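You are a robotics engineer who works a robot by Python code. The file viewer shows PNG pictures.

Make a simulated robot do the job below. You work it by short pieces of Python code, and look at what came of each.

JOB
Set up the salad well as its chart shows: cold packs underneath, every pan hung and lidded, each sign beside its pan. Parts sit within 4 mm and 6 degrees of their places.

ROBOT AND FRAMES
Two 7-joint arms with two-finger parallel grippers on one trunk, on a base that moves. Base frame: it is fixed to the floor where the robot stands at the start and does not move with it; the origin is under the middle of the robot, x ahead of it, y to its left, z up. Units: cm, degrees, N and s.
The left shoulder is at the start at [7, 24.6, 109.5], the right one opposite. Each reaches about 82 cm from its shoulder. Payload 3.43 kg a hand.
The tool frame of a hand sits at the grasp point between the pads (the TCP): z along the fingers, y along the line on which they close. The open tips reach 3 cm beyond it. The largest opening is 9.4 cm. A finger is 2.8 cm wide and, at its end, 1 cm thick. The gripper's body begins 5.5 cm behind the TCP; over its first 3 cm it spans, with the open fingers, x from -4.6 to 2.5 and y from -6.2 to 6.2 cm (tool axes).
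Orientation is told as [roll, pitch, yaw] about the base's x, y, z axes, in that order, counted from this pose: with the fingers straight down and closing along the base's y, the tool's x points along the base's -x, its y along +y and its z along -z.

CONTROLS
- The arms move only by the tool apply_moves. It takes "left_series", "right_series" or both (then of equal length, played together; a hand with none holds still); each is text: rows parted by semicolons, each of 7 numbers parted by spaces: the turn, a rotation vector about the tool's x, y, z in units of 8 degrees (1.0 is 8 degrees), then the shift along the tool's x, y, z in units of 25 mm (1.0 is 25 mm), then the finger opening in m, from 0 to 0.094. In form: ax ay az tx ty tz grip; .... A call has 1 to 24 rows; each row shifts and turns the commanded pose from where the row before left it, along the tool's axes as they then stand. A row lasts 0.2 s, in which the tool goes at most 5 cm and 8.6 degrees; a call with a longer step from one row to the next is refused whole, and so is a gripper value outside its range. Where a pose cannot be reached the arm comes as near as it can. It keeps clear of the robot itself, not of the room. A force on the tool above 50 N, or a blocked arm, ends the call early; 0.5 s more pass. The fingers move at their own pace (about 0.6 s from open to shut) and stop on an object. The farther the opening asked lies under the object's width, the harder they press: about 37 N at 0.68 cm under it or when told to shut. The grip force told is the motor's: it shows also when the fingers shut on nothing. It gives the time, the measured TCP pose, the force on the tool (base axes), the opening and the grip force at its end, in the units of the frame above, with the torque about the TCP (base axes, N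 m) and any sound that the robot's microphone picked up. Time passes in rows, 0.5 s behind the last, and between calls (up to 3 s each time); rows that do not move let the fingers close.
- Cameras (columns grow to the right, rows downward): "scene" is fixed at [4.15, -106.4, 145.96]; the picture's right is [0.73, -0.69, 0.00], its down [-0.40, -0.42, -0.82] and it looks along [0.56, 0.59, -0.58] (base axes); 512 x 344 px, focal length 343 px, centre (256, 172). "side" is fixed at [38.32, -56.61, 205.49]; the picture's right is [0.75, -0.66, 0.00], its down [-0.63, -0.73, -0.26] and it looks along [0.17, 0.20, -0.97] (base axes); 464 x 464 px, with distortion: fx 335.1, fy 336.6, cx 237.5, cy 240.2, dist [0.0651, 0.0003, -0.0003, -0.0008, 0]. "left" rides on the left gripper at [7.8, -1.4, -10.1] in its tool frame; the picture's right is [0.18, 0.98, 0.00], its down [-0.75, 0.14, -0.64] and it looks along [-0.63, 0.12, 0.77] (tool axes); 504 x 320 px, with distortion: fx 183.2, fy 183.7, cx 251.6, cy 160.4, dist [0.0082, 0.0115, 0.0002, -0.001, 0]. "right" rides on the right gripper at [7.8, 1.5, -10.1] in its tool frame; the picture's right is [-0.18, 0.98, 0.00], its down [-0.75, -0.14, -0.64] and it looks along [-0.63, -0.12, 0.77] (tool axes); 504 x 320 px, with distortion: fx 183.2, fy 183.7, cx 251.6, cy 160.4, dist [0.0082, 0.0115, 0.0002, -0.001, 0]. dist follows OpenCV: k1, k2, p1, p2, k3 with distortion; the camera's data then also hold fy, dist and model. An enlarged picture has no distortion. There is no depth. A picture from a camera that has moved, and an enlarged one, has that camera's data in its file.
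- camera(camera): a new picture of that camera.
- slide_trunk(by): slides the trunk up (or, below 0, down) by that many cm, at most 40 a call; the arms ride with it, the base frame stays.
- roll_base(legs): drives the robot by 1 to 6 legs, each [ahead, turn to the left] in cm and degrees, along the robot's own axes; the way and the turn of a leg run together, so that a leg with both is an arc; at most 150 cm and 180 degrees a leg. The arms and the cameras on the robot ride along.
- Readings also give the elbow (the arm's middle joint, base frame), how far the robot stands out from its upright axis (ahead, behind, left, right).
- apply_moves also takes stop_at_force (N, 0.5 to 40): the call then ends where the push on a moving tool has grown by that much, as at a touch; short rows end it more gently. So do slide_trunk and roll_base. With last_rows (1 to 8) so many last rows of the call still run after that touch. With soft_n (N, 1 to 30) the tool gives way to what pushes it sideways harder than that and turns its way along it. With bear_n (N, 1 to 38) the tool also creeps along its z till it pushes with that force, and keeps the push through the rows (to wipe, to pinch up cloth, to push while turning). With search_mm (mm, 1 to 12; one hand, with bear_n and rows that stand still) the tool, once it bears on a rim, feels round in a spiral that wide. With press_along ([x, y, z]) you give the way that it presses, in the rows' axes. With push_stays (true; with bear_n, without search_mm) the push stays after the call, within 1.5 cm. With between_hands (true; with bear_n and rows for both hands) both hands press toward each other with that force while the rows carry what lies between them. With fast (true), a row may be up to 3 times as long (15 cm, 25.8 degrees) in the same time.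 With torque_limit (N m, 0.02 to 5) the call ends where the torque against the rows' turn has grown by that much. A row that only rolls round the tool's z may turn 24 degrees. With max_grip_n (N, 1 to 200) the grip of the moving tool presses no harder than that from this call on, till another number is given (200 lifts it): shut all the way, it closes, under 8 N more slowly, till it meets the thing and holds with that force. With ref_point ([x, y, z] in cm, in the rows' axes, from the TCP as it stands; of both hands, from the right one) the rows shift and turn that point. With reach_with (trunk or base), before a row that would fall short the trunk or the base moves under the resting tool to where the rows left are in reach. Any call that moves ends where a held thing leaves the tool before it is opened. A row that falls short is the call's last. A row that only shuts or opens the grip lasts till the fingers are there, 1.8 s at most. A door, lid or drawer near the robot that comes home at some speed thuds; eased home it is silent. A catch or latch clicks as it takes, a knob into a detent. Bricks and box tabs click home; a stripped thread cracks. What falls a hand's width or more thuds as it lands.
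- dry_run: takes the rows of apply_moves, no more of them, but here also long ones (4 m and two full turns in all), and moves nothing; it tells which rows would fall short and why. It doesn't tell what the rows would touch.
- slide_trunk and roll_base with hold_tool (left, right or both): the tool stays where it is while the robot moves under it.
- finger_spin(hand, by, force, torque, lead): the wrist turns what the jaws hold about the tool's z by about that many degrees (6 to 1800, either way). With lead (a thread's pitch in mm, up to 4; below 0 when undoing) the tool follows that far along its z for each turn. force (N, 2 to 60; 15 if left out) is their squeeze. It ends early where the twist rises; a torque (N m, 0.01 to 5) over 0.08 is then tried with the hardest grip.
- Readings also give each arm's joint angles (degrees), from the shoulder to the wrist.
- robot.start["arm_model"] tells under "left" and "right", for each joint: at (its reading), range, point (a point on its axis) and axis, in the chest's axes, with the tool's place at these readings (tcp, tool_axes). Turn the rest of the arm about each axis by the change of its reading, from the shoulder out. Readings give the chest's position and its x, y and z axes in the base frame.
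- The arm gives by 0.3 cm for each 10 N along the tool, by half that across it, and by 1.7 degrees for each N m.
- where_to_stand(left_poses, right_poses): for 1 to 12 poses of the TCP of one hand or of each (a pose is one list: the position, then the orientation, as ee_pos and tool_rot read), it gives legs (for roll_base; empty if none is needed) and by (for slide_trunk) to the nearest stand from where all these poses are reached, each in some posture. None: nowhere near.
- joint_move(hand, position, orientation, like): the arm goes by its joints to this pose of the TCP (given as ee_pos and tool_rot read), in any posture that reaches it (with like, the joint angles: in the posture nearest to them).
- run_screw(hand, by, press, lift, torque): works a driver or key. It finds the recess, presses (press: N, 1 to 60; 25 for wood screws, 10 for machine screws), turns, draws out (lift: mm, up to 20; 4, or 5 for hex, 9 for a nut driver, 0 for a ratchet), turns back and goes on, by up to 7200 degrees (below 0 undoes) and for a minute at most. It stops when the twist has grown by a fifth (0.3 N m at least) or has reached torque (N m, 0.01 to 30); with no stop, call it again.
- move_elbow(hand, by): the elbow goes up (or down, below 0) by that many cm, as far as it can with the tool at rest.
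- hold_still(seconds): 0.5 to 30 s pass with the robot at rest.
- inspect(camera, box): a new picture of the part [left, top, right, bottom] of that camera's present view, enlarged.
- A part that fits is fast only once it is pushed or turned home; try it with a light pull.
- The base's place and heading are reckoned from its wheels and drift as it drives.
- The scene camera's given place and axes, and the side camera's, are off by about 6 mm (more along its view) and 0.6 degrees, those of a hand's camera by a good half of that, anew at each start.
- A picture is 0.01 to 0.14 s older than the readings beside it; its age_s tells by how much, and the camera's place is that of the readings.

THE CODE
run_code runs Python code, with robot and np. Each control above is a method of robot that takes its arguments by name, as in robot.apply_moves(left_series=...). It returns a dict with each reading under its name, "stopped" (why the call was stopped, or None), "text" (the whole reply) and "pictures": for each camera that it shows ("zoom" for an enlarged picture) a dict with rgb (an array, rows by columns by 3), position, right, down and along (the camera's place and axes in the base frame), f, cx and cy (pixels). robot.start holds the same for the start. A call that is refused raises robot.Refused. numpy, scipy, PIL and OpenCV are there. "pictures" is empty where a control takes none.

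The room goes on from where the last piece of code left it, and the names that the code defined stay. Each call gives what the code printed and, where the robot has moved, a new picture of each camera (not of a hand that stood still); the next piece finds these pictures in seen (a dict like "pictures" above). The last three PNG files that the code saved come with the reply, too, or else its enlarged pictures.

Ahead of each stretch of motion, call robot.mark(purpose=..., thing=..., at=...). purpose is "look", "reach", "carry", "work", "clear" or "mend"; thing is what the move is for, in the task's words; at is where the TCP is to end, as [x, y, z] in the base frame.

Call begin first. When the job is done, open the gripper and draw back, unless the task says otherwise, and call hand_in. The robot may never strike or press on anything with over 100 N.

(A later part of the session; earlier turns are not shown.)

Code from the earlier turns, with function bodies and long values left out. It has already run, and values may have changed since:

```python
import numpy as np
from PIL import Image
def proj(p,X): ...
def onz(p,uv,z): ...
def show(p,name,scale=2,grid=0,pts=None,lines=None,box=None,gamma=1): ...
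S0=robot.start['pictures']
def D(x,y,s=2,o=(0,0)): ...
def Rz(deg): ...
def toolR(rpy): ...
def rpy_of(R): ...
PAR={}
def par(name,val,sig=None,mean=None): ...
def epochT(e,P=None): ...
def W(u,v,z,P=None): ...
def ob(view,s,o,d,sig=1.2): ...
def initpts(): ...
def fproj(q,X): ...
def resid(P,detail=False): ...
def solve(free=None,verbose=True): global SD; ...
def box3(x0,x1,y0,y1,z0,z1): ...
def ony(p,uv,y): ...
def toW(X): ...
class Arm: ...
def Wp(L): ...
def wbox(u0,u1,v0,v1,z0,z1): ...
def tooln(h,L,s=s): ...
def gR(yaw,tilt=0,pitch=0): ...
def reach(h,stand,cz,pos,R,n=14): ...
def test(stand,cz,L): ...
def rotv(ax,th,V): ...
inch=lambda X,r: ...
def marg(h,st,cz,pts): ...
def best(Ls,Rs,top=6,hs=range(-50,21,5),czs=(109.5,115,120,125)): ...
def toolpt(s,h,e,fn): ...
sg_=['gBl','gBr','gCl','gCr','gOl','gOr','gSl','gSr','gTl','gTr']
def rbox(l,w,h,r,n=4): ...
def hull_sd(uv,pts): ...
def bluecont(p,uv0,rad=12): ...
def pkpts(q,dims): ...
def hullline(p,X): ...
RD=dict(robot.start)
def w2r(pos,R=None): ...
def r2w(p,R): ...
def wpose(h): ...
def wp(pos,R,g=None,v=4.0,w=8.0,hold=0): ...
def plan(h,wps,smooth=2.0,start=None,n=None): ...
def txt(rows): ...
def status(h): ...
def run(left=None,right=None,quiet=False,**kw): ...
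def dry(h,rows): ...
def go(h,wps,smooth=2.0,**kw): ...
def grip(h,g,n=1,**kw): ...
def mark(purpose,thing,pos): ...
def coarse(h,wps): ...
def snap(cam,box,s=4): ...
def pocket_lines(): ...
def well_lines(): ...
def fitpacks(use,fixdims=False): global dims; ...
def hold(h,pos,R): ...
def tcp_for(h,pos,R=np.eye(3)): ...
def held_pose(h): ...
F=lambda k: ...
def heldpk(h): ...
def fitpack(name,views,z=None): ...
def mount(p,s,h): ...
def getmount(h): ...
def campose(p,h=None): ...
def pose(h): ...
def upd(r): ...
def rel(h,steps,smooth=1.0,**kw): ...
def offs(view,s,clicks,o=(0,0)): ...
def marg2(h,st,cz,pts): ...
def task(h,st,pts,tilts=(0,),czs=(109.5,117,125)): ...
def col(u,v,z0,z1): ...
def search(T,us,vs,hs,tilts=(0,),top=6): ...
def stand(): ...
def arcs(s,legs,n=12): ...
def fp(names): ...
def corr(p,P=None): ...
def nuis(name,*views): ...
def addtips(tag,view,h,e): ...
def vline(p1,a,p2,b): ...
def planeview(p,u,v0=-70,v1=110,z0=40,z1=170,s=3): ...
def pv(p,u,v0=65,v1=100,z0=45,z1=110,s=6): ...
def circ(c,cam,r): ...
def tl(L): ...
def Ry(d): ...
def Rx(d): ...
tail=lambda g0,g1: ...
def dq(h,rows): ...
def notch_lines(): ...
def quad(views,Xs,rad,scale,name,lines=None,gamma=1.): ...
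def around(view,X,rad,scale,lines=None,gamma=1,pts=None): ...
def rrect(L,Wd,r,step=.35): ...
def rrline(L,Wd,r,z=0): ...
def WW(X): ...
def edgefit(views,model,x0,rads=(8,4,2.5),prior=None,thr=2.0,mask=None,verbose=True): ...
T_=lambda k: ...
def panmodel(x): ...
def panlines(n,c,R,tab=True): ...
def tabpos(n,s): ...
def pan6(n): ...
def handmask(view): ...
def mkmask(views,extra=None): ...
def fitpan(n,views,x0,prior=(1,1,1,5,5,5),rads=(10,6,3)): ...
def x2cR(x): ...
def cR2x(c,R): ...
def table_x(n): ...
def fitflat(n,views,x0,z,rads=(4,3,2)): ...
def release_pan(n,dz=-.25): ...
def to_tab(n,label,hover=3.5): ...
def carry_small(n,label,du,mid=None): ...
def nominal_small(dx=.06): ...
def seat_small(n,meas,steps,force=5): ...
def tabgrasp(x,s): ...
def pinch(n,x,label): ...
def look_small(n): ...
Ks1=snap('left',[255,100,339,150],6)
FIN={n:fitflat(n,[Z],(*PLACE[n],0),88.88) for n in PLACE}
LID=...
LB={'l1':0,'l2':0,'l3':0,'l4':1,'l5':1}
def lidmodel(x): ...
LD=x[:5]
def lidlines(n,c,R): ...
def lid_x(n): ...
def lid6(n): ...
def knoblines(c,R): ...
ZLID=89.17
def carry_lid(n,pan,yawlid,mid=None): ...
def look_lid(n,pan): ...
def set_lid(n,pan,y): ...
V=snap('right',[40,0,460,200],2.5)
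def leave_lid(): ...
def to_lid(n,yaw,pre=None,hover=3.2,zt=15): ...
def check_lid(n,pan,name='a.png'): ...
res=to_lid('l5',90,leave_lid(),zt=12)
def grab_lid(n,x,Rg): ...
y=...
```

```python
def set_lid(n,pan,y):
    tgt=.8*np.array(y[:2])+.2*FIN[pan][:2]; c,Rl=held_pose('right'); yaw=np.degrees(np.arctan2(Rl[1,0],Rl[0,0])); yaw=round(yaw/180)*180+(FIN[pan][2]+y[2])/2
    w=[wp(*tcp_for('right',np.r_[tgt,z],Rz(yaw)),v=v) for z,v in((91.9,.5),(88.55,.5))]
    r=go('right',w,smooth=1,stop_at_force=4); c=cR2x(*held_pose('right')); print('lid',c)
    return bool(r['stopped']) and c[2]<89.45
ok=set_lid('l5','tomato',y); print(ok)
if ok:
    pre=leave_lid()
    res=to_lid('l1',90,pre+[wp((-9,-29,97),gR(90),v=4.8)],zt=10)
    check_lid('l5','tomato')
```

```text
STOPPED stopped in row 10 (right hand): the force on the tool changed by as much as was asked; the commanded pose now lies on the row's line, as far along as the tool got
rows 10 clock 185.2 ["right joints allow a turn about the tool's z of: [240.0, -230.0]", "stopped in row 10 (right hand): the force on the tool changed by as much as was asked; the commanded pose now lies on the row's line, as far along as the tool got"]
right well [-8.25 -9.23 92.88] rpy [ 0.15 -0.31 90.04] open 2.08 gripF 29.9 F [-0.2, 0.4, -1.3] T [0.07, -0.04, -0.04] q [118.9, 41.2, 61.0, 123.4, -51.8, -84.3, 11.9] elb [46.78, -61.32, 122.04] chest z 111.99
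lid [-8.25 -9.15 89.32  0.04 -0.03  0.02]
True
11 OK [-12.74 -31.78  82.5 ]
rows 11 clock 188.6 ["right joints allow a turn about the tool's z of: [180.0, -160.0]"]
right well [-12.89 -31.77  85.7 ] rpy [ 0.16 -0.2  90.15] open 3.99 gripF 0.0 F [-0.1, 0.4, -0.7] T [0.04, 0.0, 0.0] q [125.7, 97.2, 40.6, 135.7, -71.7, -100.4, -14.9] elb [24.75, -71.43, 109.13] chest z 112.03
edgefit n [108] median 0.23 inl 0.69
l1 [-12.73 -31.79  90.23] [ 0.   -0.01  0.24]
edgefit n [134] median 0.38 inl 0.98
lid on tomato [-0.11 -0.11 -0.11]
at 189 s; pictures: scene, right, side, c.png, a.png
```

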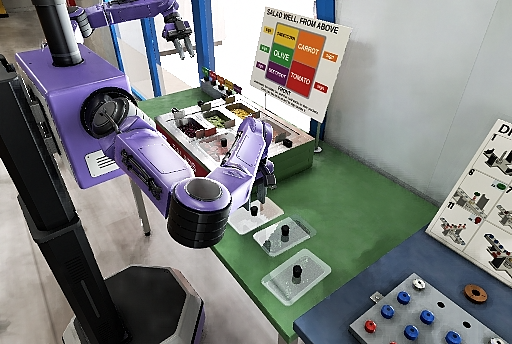

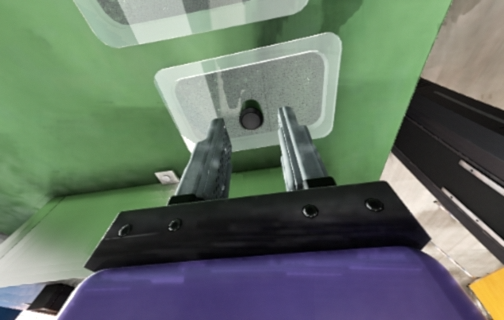

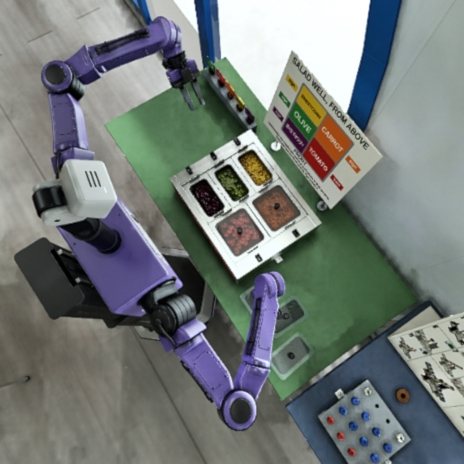

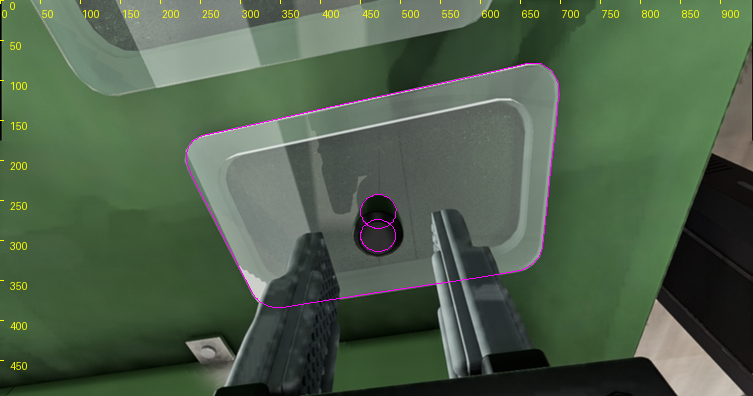

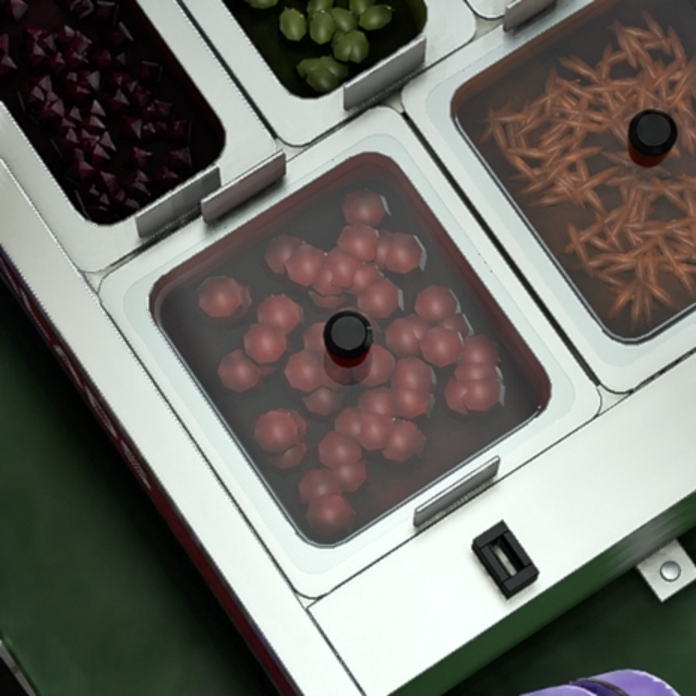

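```python
if grab_lid('l1',*res): y=carry_lid('l1','olive',0,mid=[wp((-6,-20,97.6),gR(62),v=4.6,w=8.4)])
```

```text
rows 7 clock 190.9 ["right joints allow a turn about the tool's z of: [180.0, -150.0]"]
right well [-12.55 -31.65  82.59] rpy [-0.13  0.14 90.08] open 2.04 gripF 36.3 F [0.2, -0.9, 0.6] T [0.02, 0.0, -0.01] q [123.4, 93.8, 36.3, 133.6, -78.9, -91.8, -16.9] elb [25.81, -71.87, 109.69] chest z 112.03
edgefit n [109] median 0.21 inl 0.93
l1 [-12.56 -31.71  79.09  90.13]
in hand [0.05 0.02 3.5 ] [-179.87    0.14  179.95]
18 OK [ 0.12  8.69 92.67] [-0.13  0.14  0.25]
rows 18 clock 195.2 ["right joints allow a turn about the tool's z of: [100.0, -310.0]"]
right well [ 0.38  8.52 96.18] rpy [-0.23  0.26  0.23] open 2.04 gripF 36.9 F [0.6, -0.3, -1.3] T [0.0, 0.02, -0.01] q [120.7, -1.0, 57.6, 78.7, -27.0, -82.0, 89.4] elb [52.5, -41.48, 125.4] chest z 112.07
lid by hand [ 0.31  8.53 92.68 -0.1   0.11  0.28]
edgefit n [196] median 1.01 inl 0.49
pan seen [0.2  8.55 0.59] known [0.06 8.7  0.29]
at 195 s; pictures: scene, right, side, b.png, a.png
```

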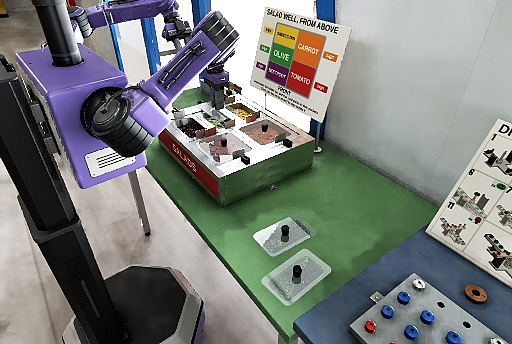

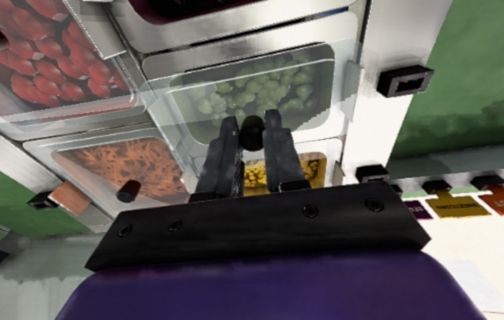

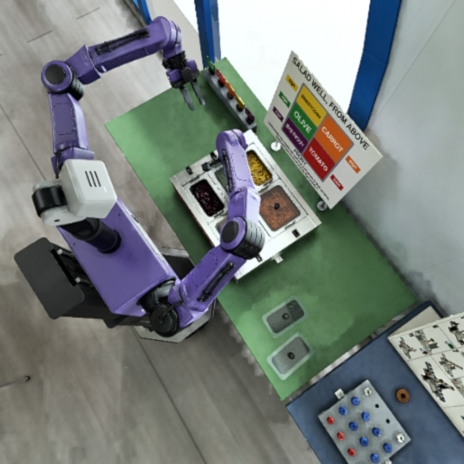

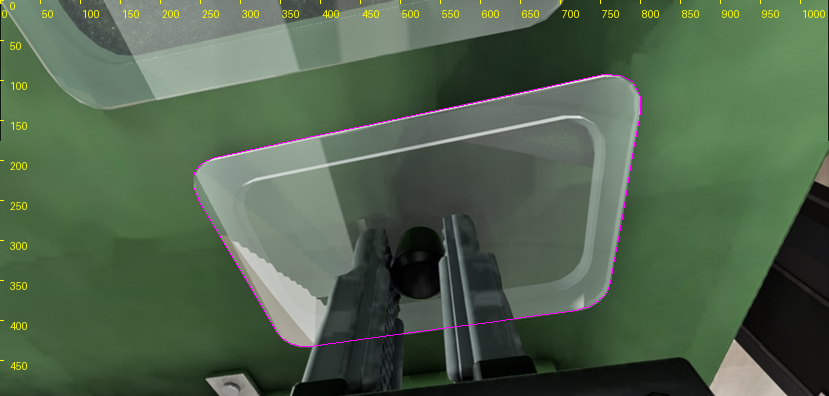

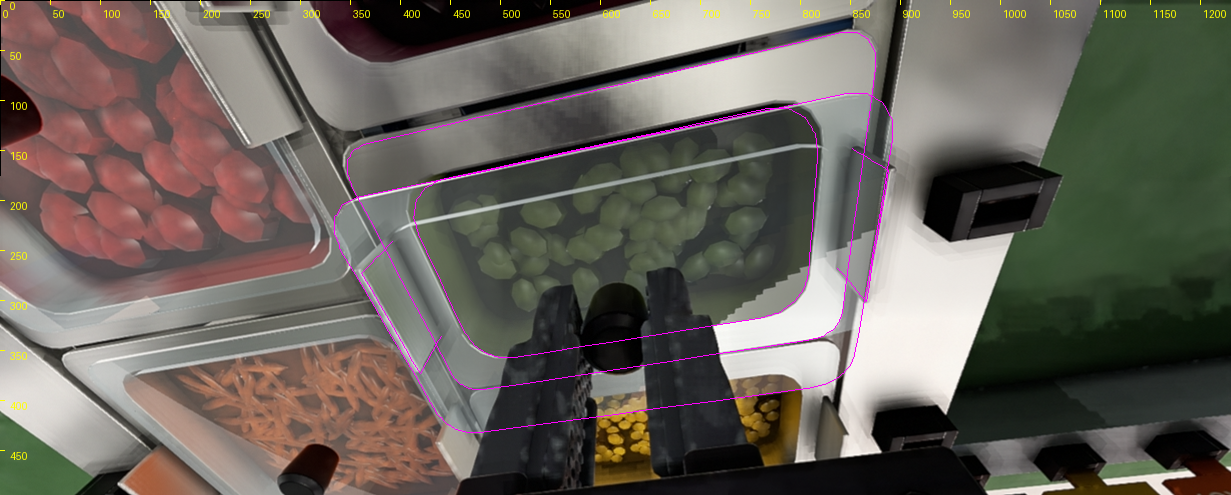

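```python
Kr=snap('right',[365,50,449,110],6)
ok=set_lid('l1','olive',np.array([.13,8.62,.4])); print(ok)
if ok:
    pre=leave_lid()
    res=to_lid('l2',90,pre+[wp((-8,-30,97),gR(70),v=4.9,w=8.4)],zt=9)
    check_lid('l1','olive')
```

```text
STOPPED stopped in row 10 (right hand): the force on the tool changed by as much as was asked; the commanded pose now lies on the row's line, as far along as the tool got
rows 10 clock 197.7 ["right joints allow a turn about the tool's z of: [100.0, -310.0]", "stopped in row 10 (right hand): the force on the tool changed by as much as was asked; the commanded pose now lies on the row's line, as far along as the tool got"]
right well [ 0.18  8.7  92.72] rpy [-0.24  0.09  0.24] open 2.04 gripF 37.1 F [0.2, -0.2, 1.0] T [-0.02, 0.02, -0.03] q [117.8, -1.9, 55.9, 79.4, -30.7, -77.7, 89.2] elb [53.18, -40.97, 123.97] chest z 112.03
lid [ 0.13  8.71 89.22 -0.11 -0.05  0.28]
True
17 OK [-10.48 -42.87  82.5 ]
rows 17 clock 202.2 ["right joints allow a turn about the tool's z of: [200.0, -160.0]"]
right well [-10.59 -42.67  85.55] rpy [ 0.15 -0.3  88.27] open 4.06 gripF 0.2 F [0.5, -0.3, 1.4] T [-0.01, 0.0, 0.01] q [136.1, 111.7, 38.9, 121.7, -69.6, -112.7, -31.3] elb [20.28, -69.61, 104.07] chest z 112.13
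edgefit n [109] median 0.25 inl 0.67
l2 [-10.26 -42.71  88.41] [0.22 0.17 0.15]
edgefit n [132] median 0.28 inl 0.93
lid on olive [ 0.07  0.13 -0.07]
at 202 s; pictures: scene, right, side, c.png, a.png
```

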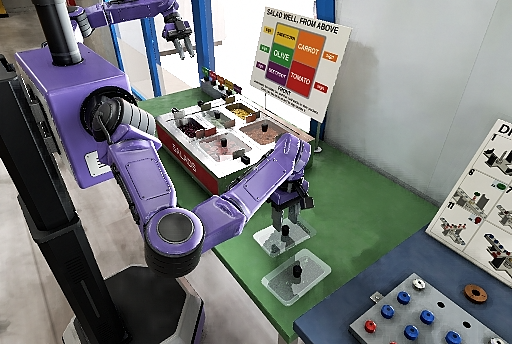

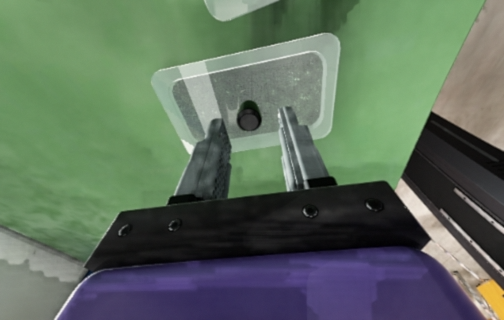

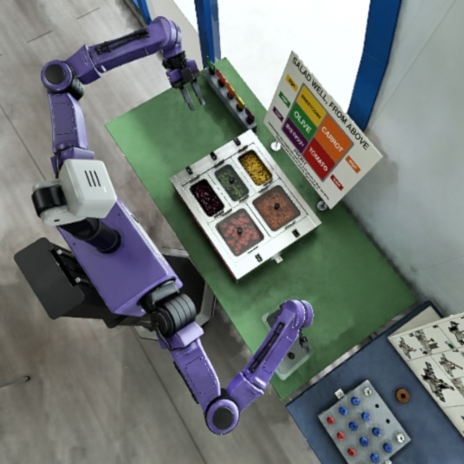

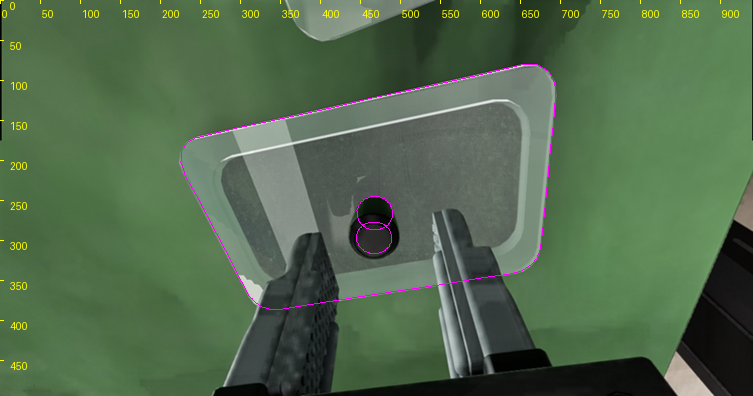

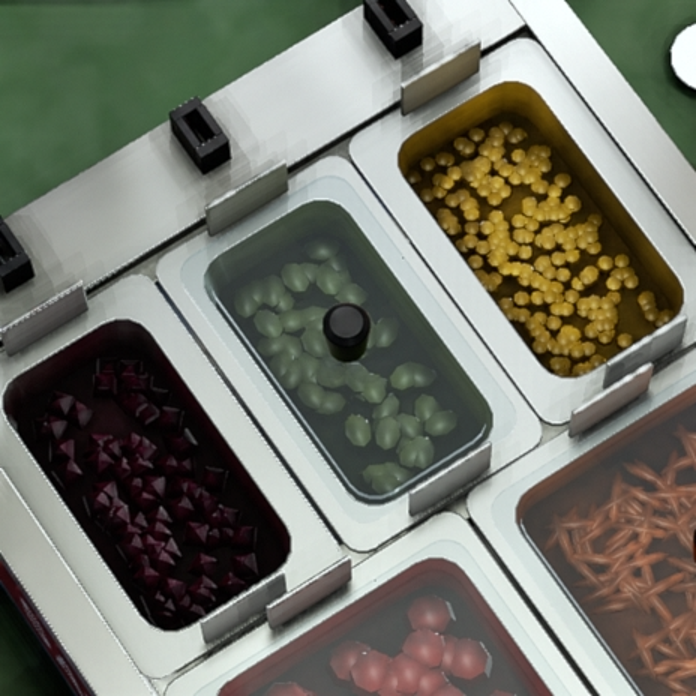

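```python
if grab_lid('l2',*res): y=carry_lid('l2','corn',0,mid=[wp((0,-22,97.6),gR(52),v=4.6,w=8.4)])
```

```text
rows 7 clock 204.4 ["right joints allow a turn about the tool's z of: [210.0, -140.0]"]
right well [-10.39 -42.67  82.4 ] rpy [-0.22  0.02 88.37] open 2.03 gripF 36.6 F [-0.5, -0.2, 0.6] T [0.0, -0.02, 0.03] q [136.9, 110.8, 32.9, 119.6, -75.8, -105.4, -34.6] elb [20.64, -70.04, 104.14] chest z 112.13
edgefit n [109] median 0.22 inl 0.98
l2 [-10.39 -42.7   78.96  88.51]
in hand [0.03 0.01 3.44] [-179.78    0.02  179.86]
19 OK [10.97  8.89 92.61] [-0.22  0.02 -0.32]
rows 19 clock 208.9 ["right joints allow a turn about the tool's z of: [100.0, -260.0]"]
right well [11.46  8.48 95.81] rpy [-0.35  0.09 -0.58] open 2.03 gripF 36.3 F [-0.2, 0.1, -0.8] T [-0.01, -0.01, 0.02] q [106.9, -12.7, 54.2, 39.0, -19.2, -96.8, 75.9] elb [53.78, -35.64, 118.62] chest z 112.09
lid by hand [11.42  8.47 92.36 -0.13  0.07 -0.45]
edgefit n [207] median 1.0 inl 0.5
pan seen [11.02  8.79 -0.17] known [10.94  8.89 -0.18]
at 209 s; pictures: scene, right, side, b.png, a.png
```

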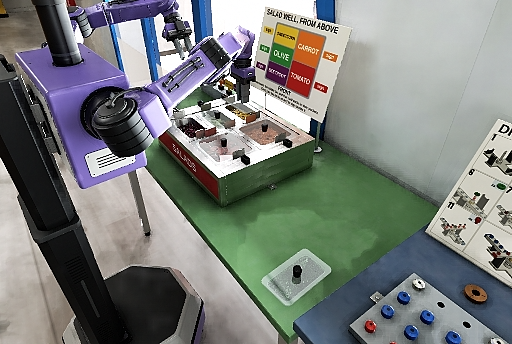

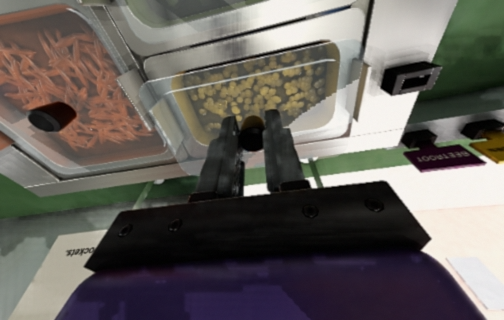

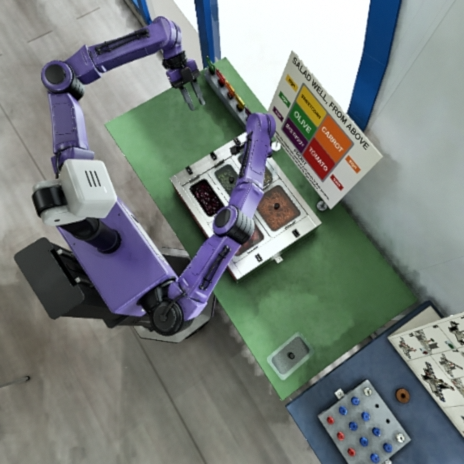

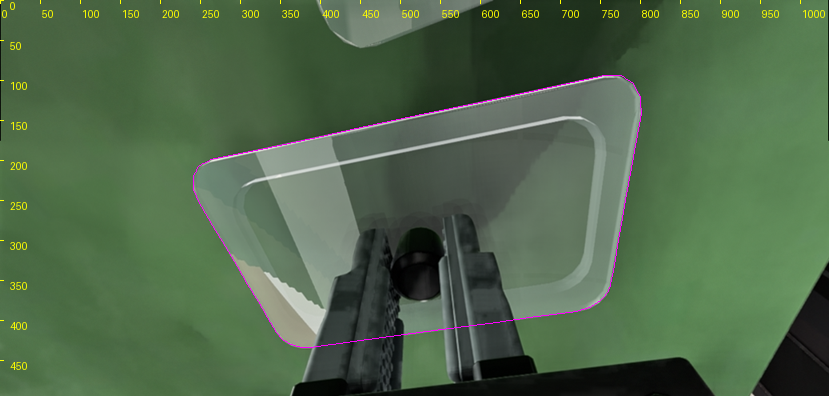

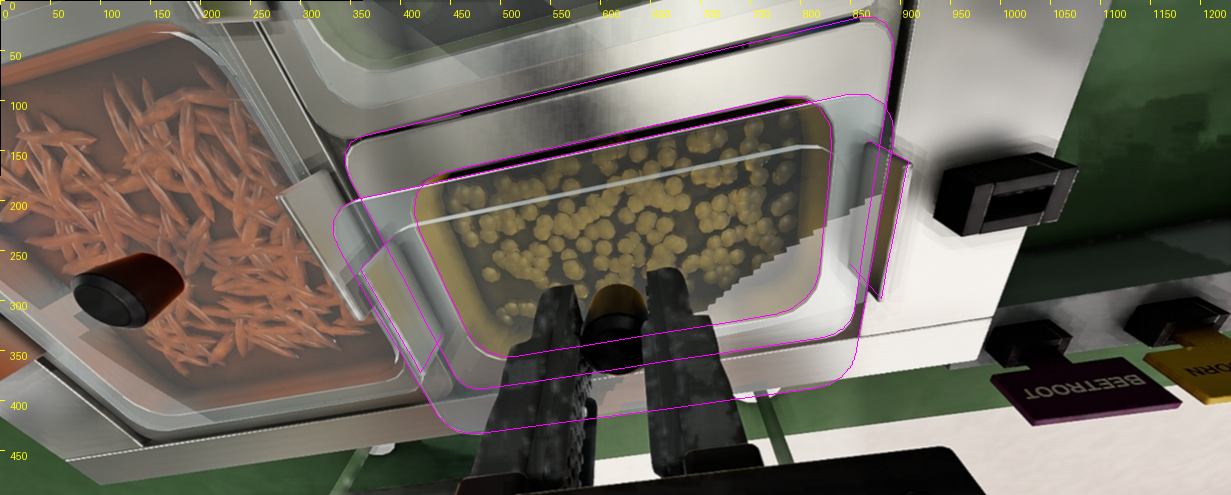

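```python
Kr3=snap('right',[370,45,454,105],6)
def set_lid(n,pan,y):
    tgt=.8*np.array(y[:2])+.2*FIN[pan][:2]; c,Rl=held_pose('right'); yaw=np.degrees(np.arctan2(Rl[1,0],Rl[0,0])); yaw=round(yaw/180)*180+(FIN[pan][2]+y[2])/2
    w=[wp(*tcp_for('right',np.r_[tgt,z],Rz(yaw)),v=v) for z,v in((92.2,.35),(88.55,.5))]
    r=go('right',w,smooth=1,stop_at_force=4); c=cR2x(*held_pose('right')); print('lid',c)
    return bool(r['stopped']) and c[2]<89.45
ok=set_lid('l2','corn',y); print(ok)
if ok:
    pre=leave_lid()
    res=to_lid('l3',90,pre+[wp((-6,-34,97),gR(70),v=4.9,w=8.4)],zt=7)
    check_lid('l2','corn')
```

```text
STOPPED stopped in row 10 (right hand): the force on the tool changed by as much as was asked; the commanded pose now lies on the row's line, as far along as the tool got
rows 10 clock 211.5 ["right joints allow a turn about the tool's z of: [100.0, -260.0]", "stopped in row 10 (right hand): the force on the tool changed by as much as was asked; the commanded pose now lies on the row's line, as far along as the tool got"]
right well [10.93  8.83 92.77] rpy [-0.28  0.03 -0.05] open 2.03 gripF 36.1 F [0.0, -0.2, 1.4] T [-0.03, 0.02, -0.01] q [103.7, -12.5, 54.9, 40.4, -23.8, -93.1, 75.5] elb [54.68, -35.94, 116.97] chest z 112.14
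lid [10.89  8.82 89.33 -0.06  0.01  0.09]
True
20 OK [-16.8  -54.77  82.5 ]
rows 20 clock 216.7 ["right joints allow a turn about the tool's z of: [230.0, -130.0]"]
right well [-17.18 -54.46  85.41] rpy [-0.29 -0.12 94.34] open 4.03 gripF 0.0 F [-0.4, 0.7, 0.0] T [0.0, 0.0, 0.03] q [138.3, 132.5, 53.2, 114.5, -69.1, -131.2, -54.4] elb [14.74, -64.67, 97.67] chest z 111.99
edgefit n [109] median 0.26 inl 0.87
l3 [-16.7  -54.68  94.71] [0.1  0.08 0.24]
edgefit n [120] median 0.32 inl 0.79
lid on corn [-0.07  0.11  0.04]
at 217 s; pictures: scene, right, side, c.png, a.png
```

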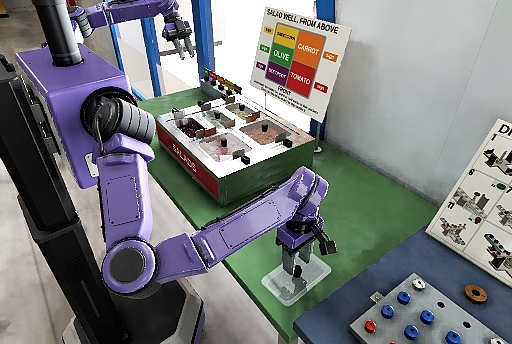

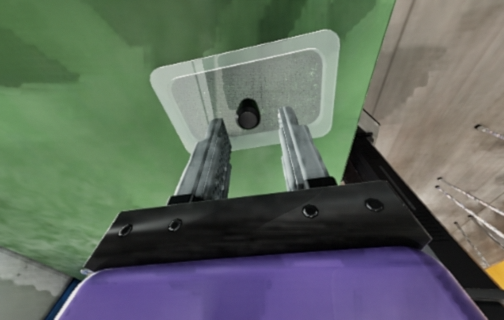

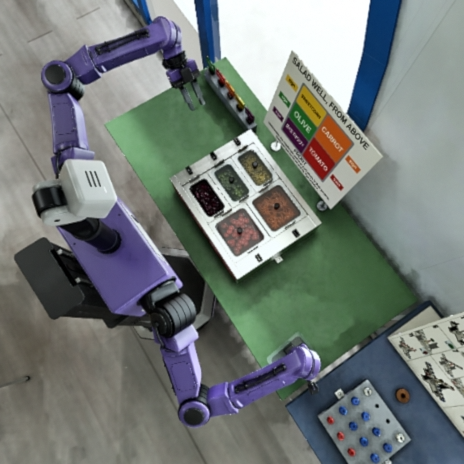

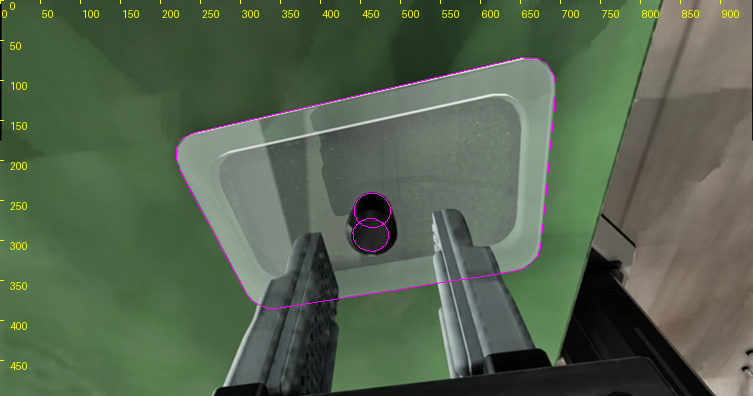

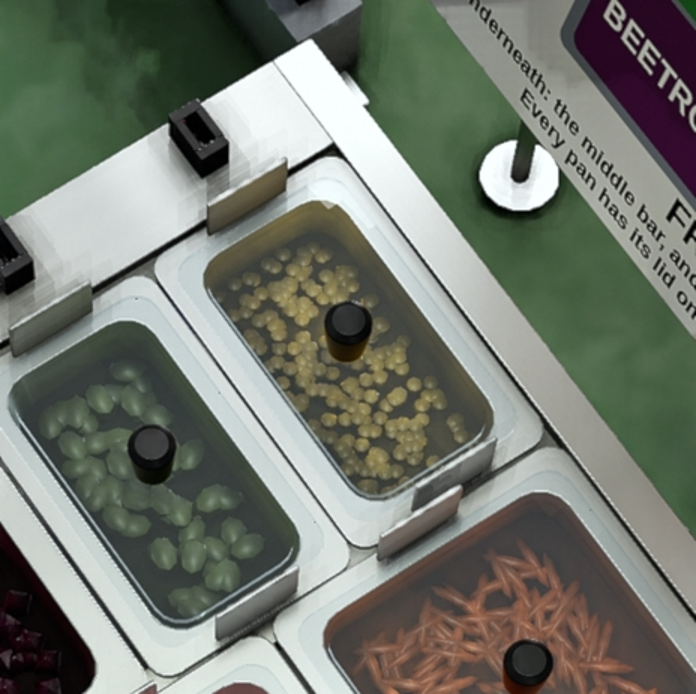

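```python
def carry_lid(n,pan,yawlid,mid=None,z1=97.6):
    p,R=wpose('right'); tp,tR=tcp_for('right',np.r_[FIN[pan][:2],ZLID],Rz(yawlid+FIN[pan][2]))
    w=[wp((p[0],p[1],z1),R,v=4)]+(mid or [])+[wp((tp[0],tp[1],97.8),tR,v=4.6,w=8.4),wp(tp+[0,0,3.6],tR,v=2)]
    rl,_=plan('right',w); t_=dq('right',rl[:24]); print(len(rl),t_,tp,rpy_of(tR))
    if t_!='OK': return False
    mark('carry','lid',tp); run(right=rl); return look_lid(n,pan)
if grab_lid('l3',*res): y=carry_lid('l3','beet',0,mid=[wp((-9,-36,98),gR(68),v=4.6,w=8.4),wp((-6,-18,98),gR(40),v=4.6,w=8.4)],z1=90)
```

```text
rows 7 clock 219.0 ["right joints allow a turn about the tool's z of: [240.0, -120.0]"]
right well [-16.87 -54.7   82.53] rpy [ 0.13  0.08 94.56] open 2.04 gripF 37.0 F [0.0, 0.9, 0.5] T [-0.04, 0.01, 0.01] q [140.7, 133.9, 48.3, 111.8, -75.8, -126.8, -59.0] elb [15.26, -63.94, 96.26] chest z 111.99
edgefit n [109] median 0.24 inl 0.96
l3 [-16.87 -54.67  79.01  94.67]
in hand [-0.03 -0.01  3.52] [179.87   0.08 179.88]
20 OK [-10.95   8.78  92.69] [ 0.13  0.08 -0.03]
rows 20 clock 223.6 ["right joints allow a turn about the tool's z of: [100.0, -330.0]"]
right well [-10.57   8.51  96.26] rpy [ 0.11  0.22 -0.13] open 2.04 gripF 36.6 F [1.2, -0.6, -0.6] T [-0.01, 0.0, 0.02] q [122.8, 5.6, 66.8, 102.2, -36.8, -79.0, 109.1] elb [51.96, -44.8, 127.02] chest z 112.1
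lid by hand [-10.55   8.51  92.73  -0.02   0.15  -0.02]
edgefit n [197] median 0.49 inl 0.74
pan seen [-10.81   8.61   0.32] known [-10.92   8.78   0.09]
at 224 s; pictures: scene, right, side, b.png, a.png
```

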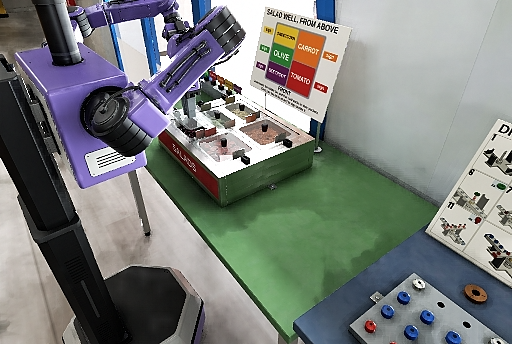

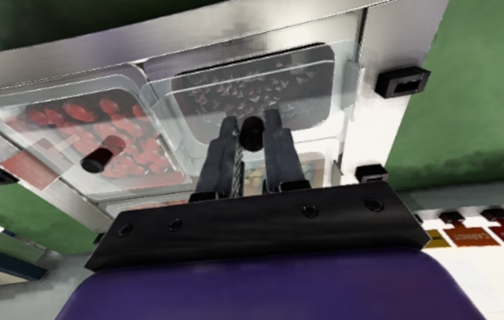

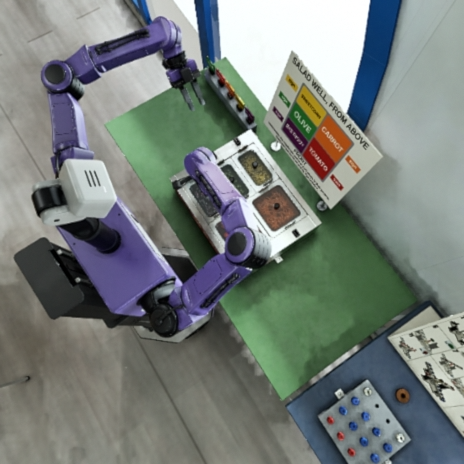

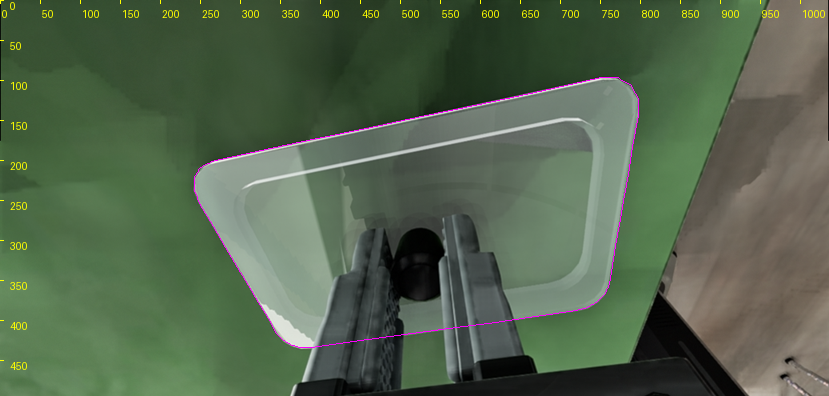

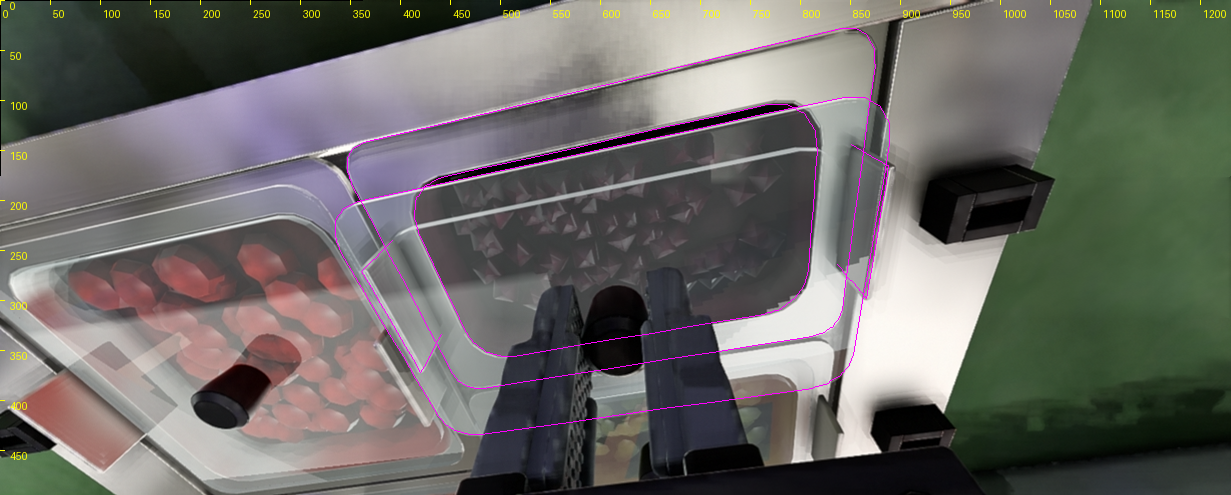

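```python
Kr1=snap('right',[360,50,444,110],6)
ok=set_lid('l3','beet',y); print(ok)
im=[np.array(Image.fromarray((255*(v['rgb']/255.)**.55).astype(np.uint8)).resize((756,int(v['rgb'].shape[0]*756/v['rgb'].shape[1])),Image.BICUBIC)) for v in(Kr3,Ks1)]
Image.fromarray(np.vstack(im)).save('a.png'); print(Kr3['rgb'].shape,Ks1['rgb'].shape)
Cs=snap('scene',[196,62,250,98],6); show(Cs,'b.png',2,50,gamma=.7)
```

```text
STOPPED stopped in row 11 (right hand): the force on the tool changed by as much as was asked; the commanded pose now lies on the row's line, as far along as the tool got
rows 11 clock 226.4 ["right joints allow a turn about the tool's z of: [90.0, -330.0]", "stopped in row 11 (right hand): the force on the tool changed by as much as was asked; the commanded pose now lies on the row's line, as far along as the tool got"]
right well [-10.77   8.56  92.84] rpy [ 0.14  0.15 -0.18] open 2.04 gripF 35.9 F [0.5, 0.2, 0.0] T [-0.06, 0.04, 0.02] q [119.9, 3.8, 64.3, 102.6, -41.7, -74.5, 109.4] elb [52.68, -43.74, 125.42] chest z 112.12
lid [-10.74   8.56  89.32   0.01   0.07  -0.06]
True
(359, 505, 3) (319, 504, 3)
at 226 s; pictures: scene, right, side, a.png, b.png
```

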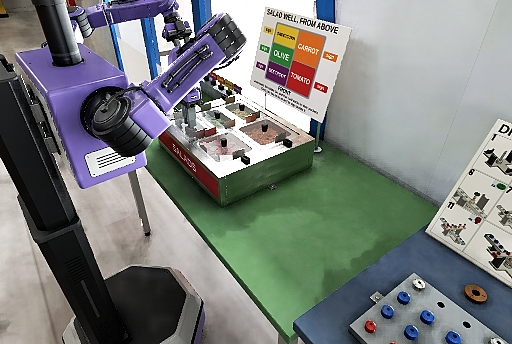

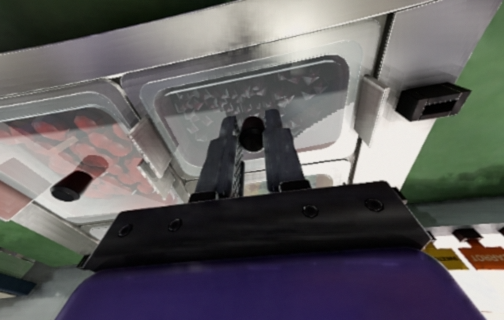

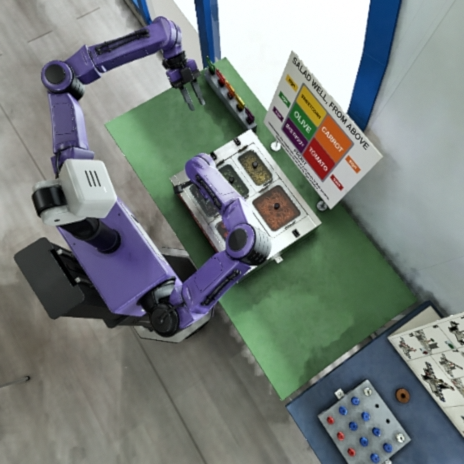

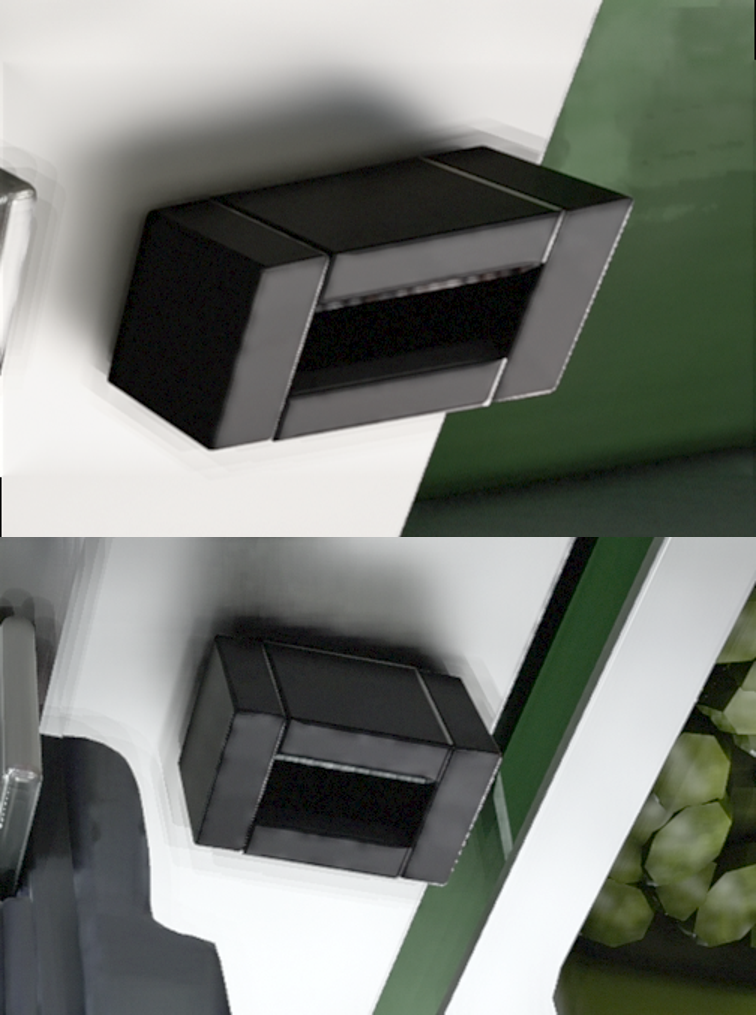

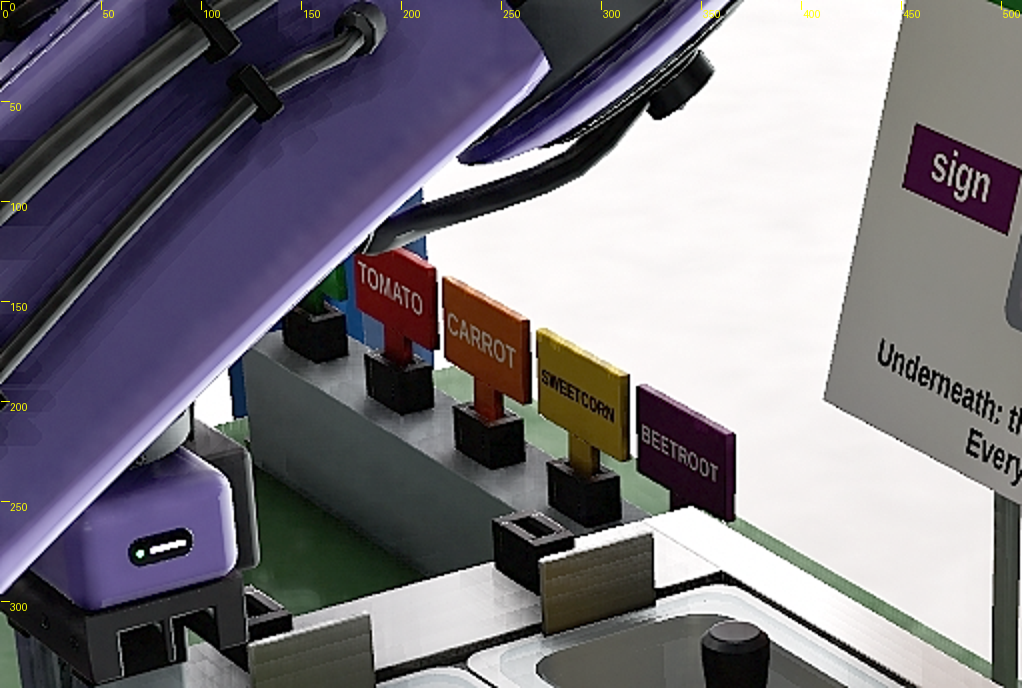

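```python
c=corr(Kr3); q=np.array([toW(onz(c,D(*u,756/505),F('zs'))) for u in[(263,270),(632,199),(556,391),(211,449),(318,308),(543,263),(506,358),(291,396)]]); print(q.round(2)); print('outer',q[[1,2],1].mean()-q[[0,3],1].mean(),q[[2,3],0].mean()-q[[0,1],0].mean(),'slot',q[[5,6],1].mean()-q[[4,7],1].mean(),q[[6,7],0].mean()-q[[4,5],0].mean())
T3={'sB':(col(22.2,29.05,90.6,97)+col(-10.8,21,96.3,98.5),(0,10,20,30)),'sS':(col(22.2,36.1,90.6,97)+col(10.8,21,96.3,99),(-20,-10,0,10,20)),'sO':(col(21.9,57.1,90.6,97)+col(0,21,96.3,99),(-30,-20,-10,0)),'sC':(col(22.2,43.1,90.6,98)+col(8.1,-21,96.3,100),(-20,-10,0,10,20,30)),'sT':(col(22.2,50.1,90.6,98)+col(-8.1,-21,96.3,100),(-30,-20,-10,0,10,20))}
def ev(st,czs=(112,118,125)): return [task('left',st,p,t,czs) for p,t in T3.values()]
s0=stand(); print(s0)
for hd in range(-5,-40,-5): print(hd,[(round(a,1),b,c) for a,b,c in ev((s0[0],s0[1],hd))])
res=[]
for u in range(-58,-38,2):
    for v in range(-4,20,2):
        for hd in range(-45,1,5):
            m=ev((u,v,hd)); res.append((round(min(x[0] for x in m),1),u,v,hd,[(round(a,1),b,c) for a,b,c in m]))
res.sort(key=lambda r:-r[0])
for r_ in res[:8]: print(r_)
```

```text
[[10.26 19.64 90.96]
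 [10.25 22.38 90.96]
 [11.83 22.41 90.96]
 [11.8  19.64 90.96]
 [10.68 20.18 90.96]
 [10.65 21.88 90.96]
 [11.44 21.88 90.96]
 [11.43 20.19 90.96]]
outer 2.7633803421176246 1.5558705564746091 slot 1.6997531520953224 0.7683417341433305
[-48.37   0.39   3.14]
-5 [(0.5, 112, 0), (0.3, 112, -20), (-5.1, 112, -30), (-4.2, 112, 10), (-4.3, 112, -10)]
-10 [(-0.7, 125, 0), (2.1, 112, -20), (-2.6, 112, -30), (-2.2, 112, 10), (-2.4, 112, -10)]
-15 [(-1.5, 125, 30), (3.9, 112, -20), (-0.7, 112, -30), (0.7, 118, 0), (0.1, 118, -20)]
-20 [(-2.8, 125, 30), (5.7, 112, -20), (0.5, 112, -30), (2.3, 112, 0), (2.0, 112, -20)]
-25 [(-4.4, 125, 30), (7.0, 112, -20), (1.5, 112, -30), (3.4, 112, 0), (4.1, 112, -30)]
-30 [(-4.9, 125, 30), (7.8, 118, -20), (2.0, 112, -30), (5.0, 118, -10), (5.0, 112, -30)]
-35 [(-5.2, 125, 30), (8.9, 118, -20), (1.0, 118, -30), (6.2, 112, -10), (5.6, 112, -30)]
(0.0, -50, 12, -20, [(0.0, 125, 0), (4.9, 112, 0), (3.0, 112, -30), (0.1, 112, 30), (1.2, 112, 10)])
(-0.1, -54, 14, -30, [(0.3, 125, 0), (4.3, 112, -10), (2.2, 112, -30), (-0.1, 112, 30), (1.5, 112, 0)])
(-0.3, -56, 12, -35, [(-0.1, 125, 0), (3.6, 112, -10), (0.6, 112, -30), (-0.3, 112, 20), (0.8, 112, -10)])
(-0.4, -56, 16, -35, [(0.7, 125, 0), (3.7, 112, 0), (1.7, 112, -30), (-0.4, 112, 30), (1.1, 112, 0)])
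(-0.4, -54, 18, -35, [(-0.2, 125, 0), (5.7, 112, -10), (4.2, 112, -30), (-0.4, 118, 30), (2.3, 112, 10)])
(-0.4, -52, 12, -25, [(-0.4, 125, 0), (4.5, 112, 0), (2.4, 112, -30), (0.6, 112, 30), (1.3, 118, 0)])
(-0.5, -56, 10, -35, [(-0.5, 125, 30), (3.6, 112, -20), (-0.1, 112, -30), (-0.4, 118, 10), (1.1, 112, -20)])
(-0.5, -52, 0, -40, [(-0.1, 125, 30), (6.8, 112, -20), (-0.5, 112, -30), (4.4, 112, -20), (2.7, 112, -30)])
at 226 s; pictures: none, as the robot has not moved
```

```python
legs=[[2.0,-33.0]]; s1=arcs(s0,legs)[-1]; print(s1)
for k,(pts,_) in T3.items(): print(k,[(t,round(task('left',s1,pts,(t,),(112.2,))[0]+abs(t)*.01,1)) for t in(-30,-20,-10,0,10,20)])
def before(pos,R):
    q=Rz(s0[2]-s1[2])@(np.array(pos)-[s1[0],s1[1],0])+[s0[0],s0[1],0]; return q,Rz(s0[2]-s1[2])@R
pb,Rb_=before((-5,-38,104),Rx(40)@gR(90)); print(pb)
p,R=wpose('right'); mark('clear','lid',pb)
r=go('right',[wp(p+[-.14,.06,0],R,v=.16),wp(p+[-.14,.06,0],R,g=.04,hold=1)],smooth=.01)
p,R=wpose('right')
rl,_=plan('right',[wp((p[0],p[1],98),R,v=3),wp(pb,Rb_,w=8.4)]); t_=dq('right',rl[:24]); print(len(rl),t_)
```

```text
[-46.45  -0.06 -29.86]
sB [(-30, -10.5), (-20, -11.6), (-10, -11.8), (0, -11.2), (10, -10.3), (20, -9.3)]
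sS [(-30, 7.5), (-20, 6.2), (-10, 6.2), (0, 6.8), (10, 7.2), (20, 6.1)]
sO [(-30, 0.9), (-20, -1.4), (-10, -0.2), (0, -2.7), (10, -4.4), (20, -6.7)]
sC [(-30, 1.8), (-20, 3.9), (-10, 6.2), (0, 5.8), (10, 4.3), (20, 2.6)]
sT [(-30, 6.7), (-20, 5.6), (-10, 4.0), (0, 2.3), (10, 0.3), (20, -2.1)]
[  7.06  -8.85 104.  ]
rows 2 clock 227.1 ["right joints allow a turn about the tool's z of: [90.0, -330.0]"]
right well [-10.94   8.61  92.72] rpy [ 0.2   0.15 -0.08] open 4.05 gripF 0.0 F [0.0, 0.0, 0.5] T [0.0, 0.0, 0.02] q [120.1, 3.7, 64.3, 102.8, -41.6, -74.4, 109.5] elb [52.78, -43.46, 125.71] chest z 112.13
19 OK
at 227 s; pictures: scene, right, side
```

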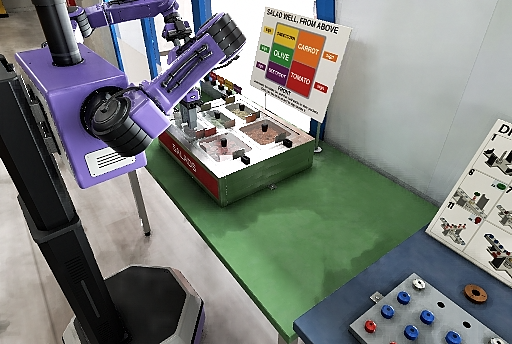

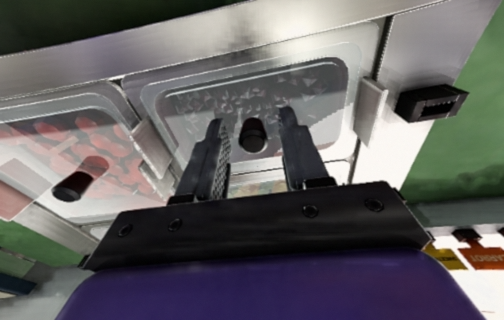

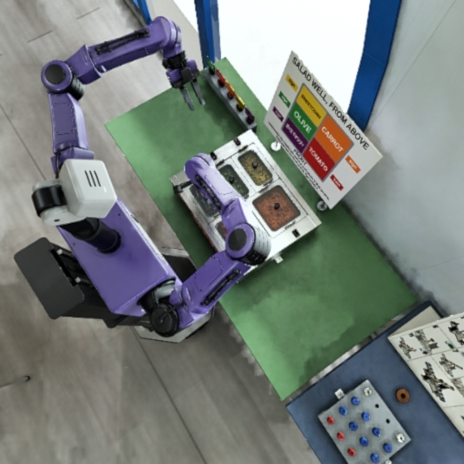

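```python
r=run(right=rl)
robot.mark(purpose='reach',thing='signs',at=[round(float(x),1) for x in w2r(wpose('left')[0])])
r=robot.roll_base(legs=[[2.5,-33.0]],hold_tool='left'); EP=3; par('e3',PAR['e2'].copy(),[1,1,1.5]); upd(r); print(r['stopped'],RD['clock'],stand()); status('left');status('right')
L20=snap('left',[110,0,504,140],3); V20=snap('right',[110,0,400,140],4); nuis('L20',L20); nuis('20',V20)
show(corr(L20),'b.png',1.1,50,gamma=.8,lines=well_lines(),pts=fp(['kL1','kL2','kL3']+sg_)); show(corr(V20),'c.png',1.1,50,gamma=.8,lines=well_lines(),pts=fp(['kR1','kR2']))
Z=snap('side',[183,140,305,270],5); show(corr(Z),'a.png',1.5)
```

```text
rows 19 clock 231.5 ["right joints allow a turn about the tool's z of: [260.0, -170.0]"]
right well [  6.95  -8.37 104.16] rpy [ -0.24 -40.19 123.3 ] open 4.05 gripF 0.1 F [0.2, 0.6, 0.3] T [-0.01, 0.0, 0.03] q [91.7, 35.5, 98.9, 70.9, -13.7, -115.1, -41.5] elb [50.82, -58.82, 112.86] chest z 111.88
None 237.1 [-46.07  -0.06 -29.67]
left well [  1.87  34.29 107.05] rpy [  0.02 -40.36 -90.02] open 2.99 gripF 0.0 F [-0.2, -0.1, -0.2] T [0.04, 0.01, -0.01] q [120.8, 127.9, 93.2, 106.5, -1.3, -144.1, -8.6] elb [48.18, 25.07, 104.62] chest z 112.26
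right well [ -4.22 -37.5  104.07] rpy [ -0.04 -40.23  90.44] open 4.05 gripF 0.0 F [-0.3, 0.3, 0.2] T [0.0, -0.01, -0.01] q [90.7, 35.4, 99.6, 70.9, -14.5, -115.2, -41.5] elb [26.23, -69.01, 113.14] chest z 112.26
at 237 s; pictures: scene, right, side, b.png, c.png, a.png
```

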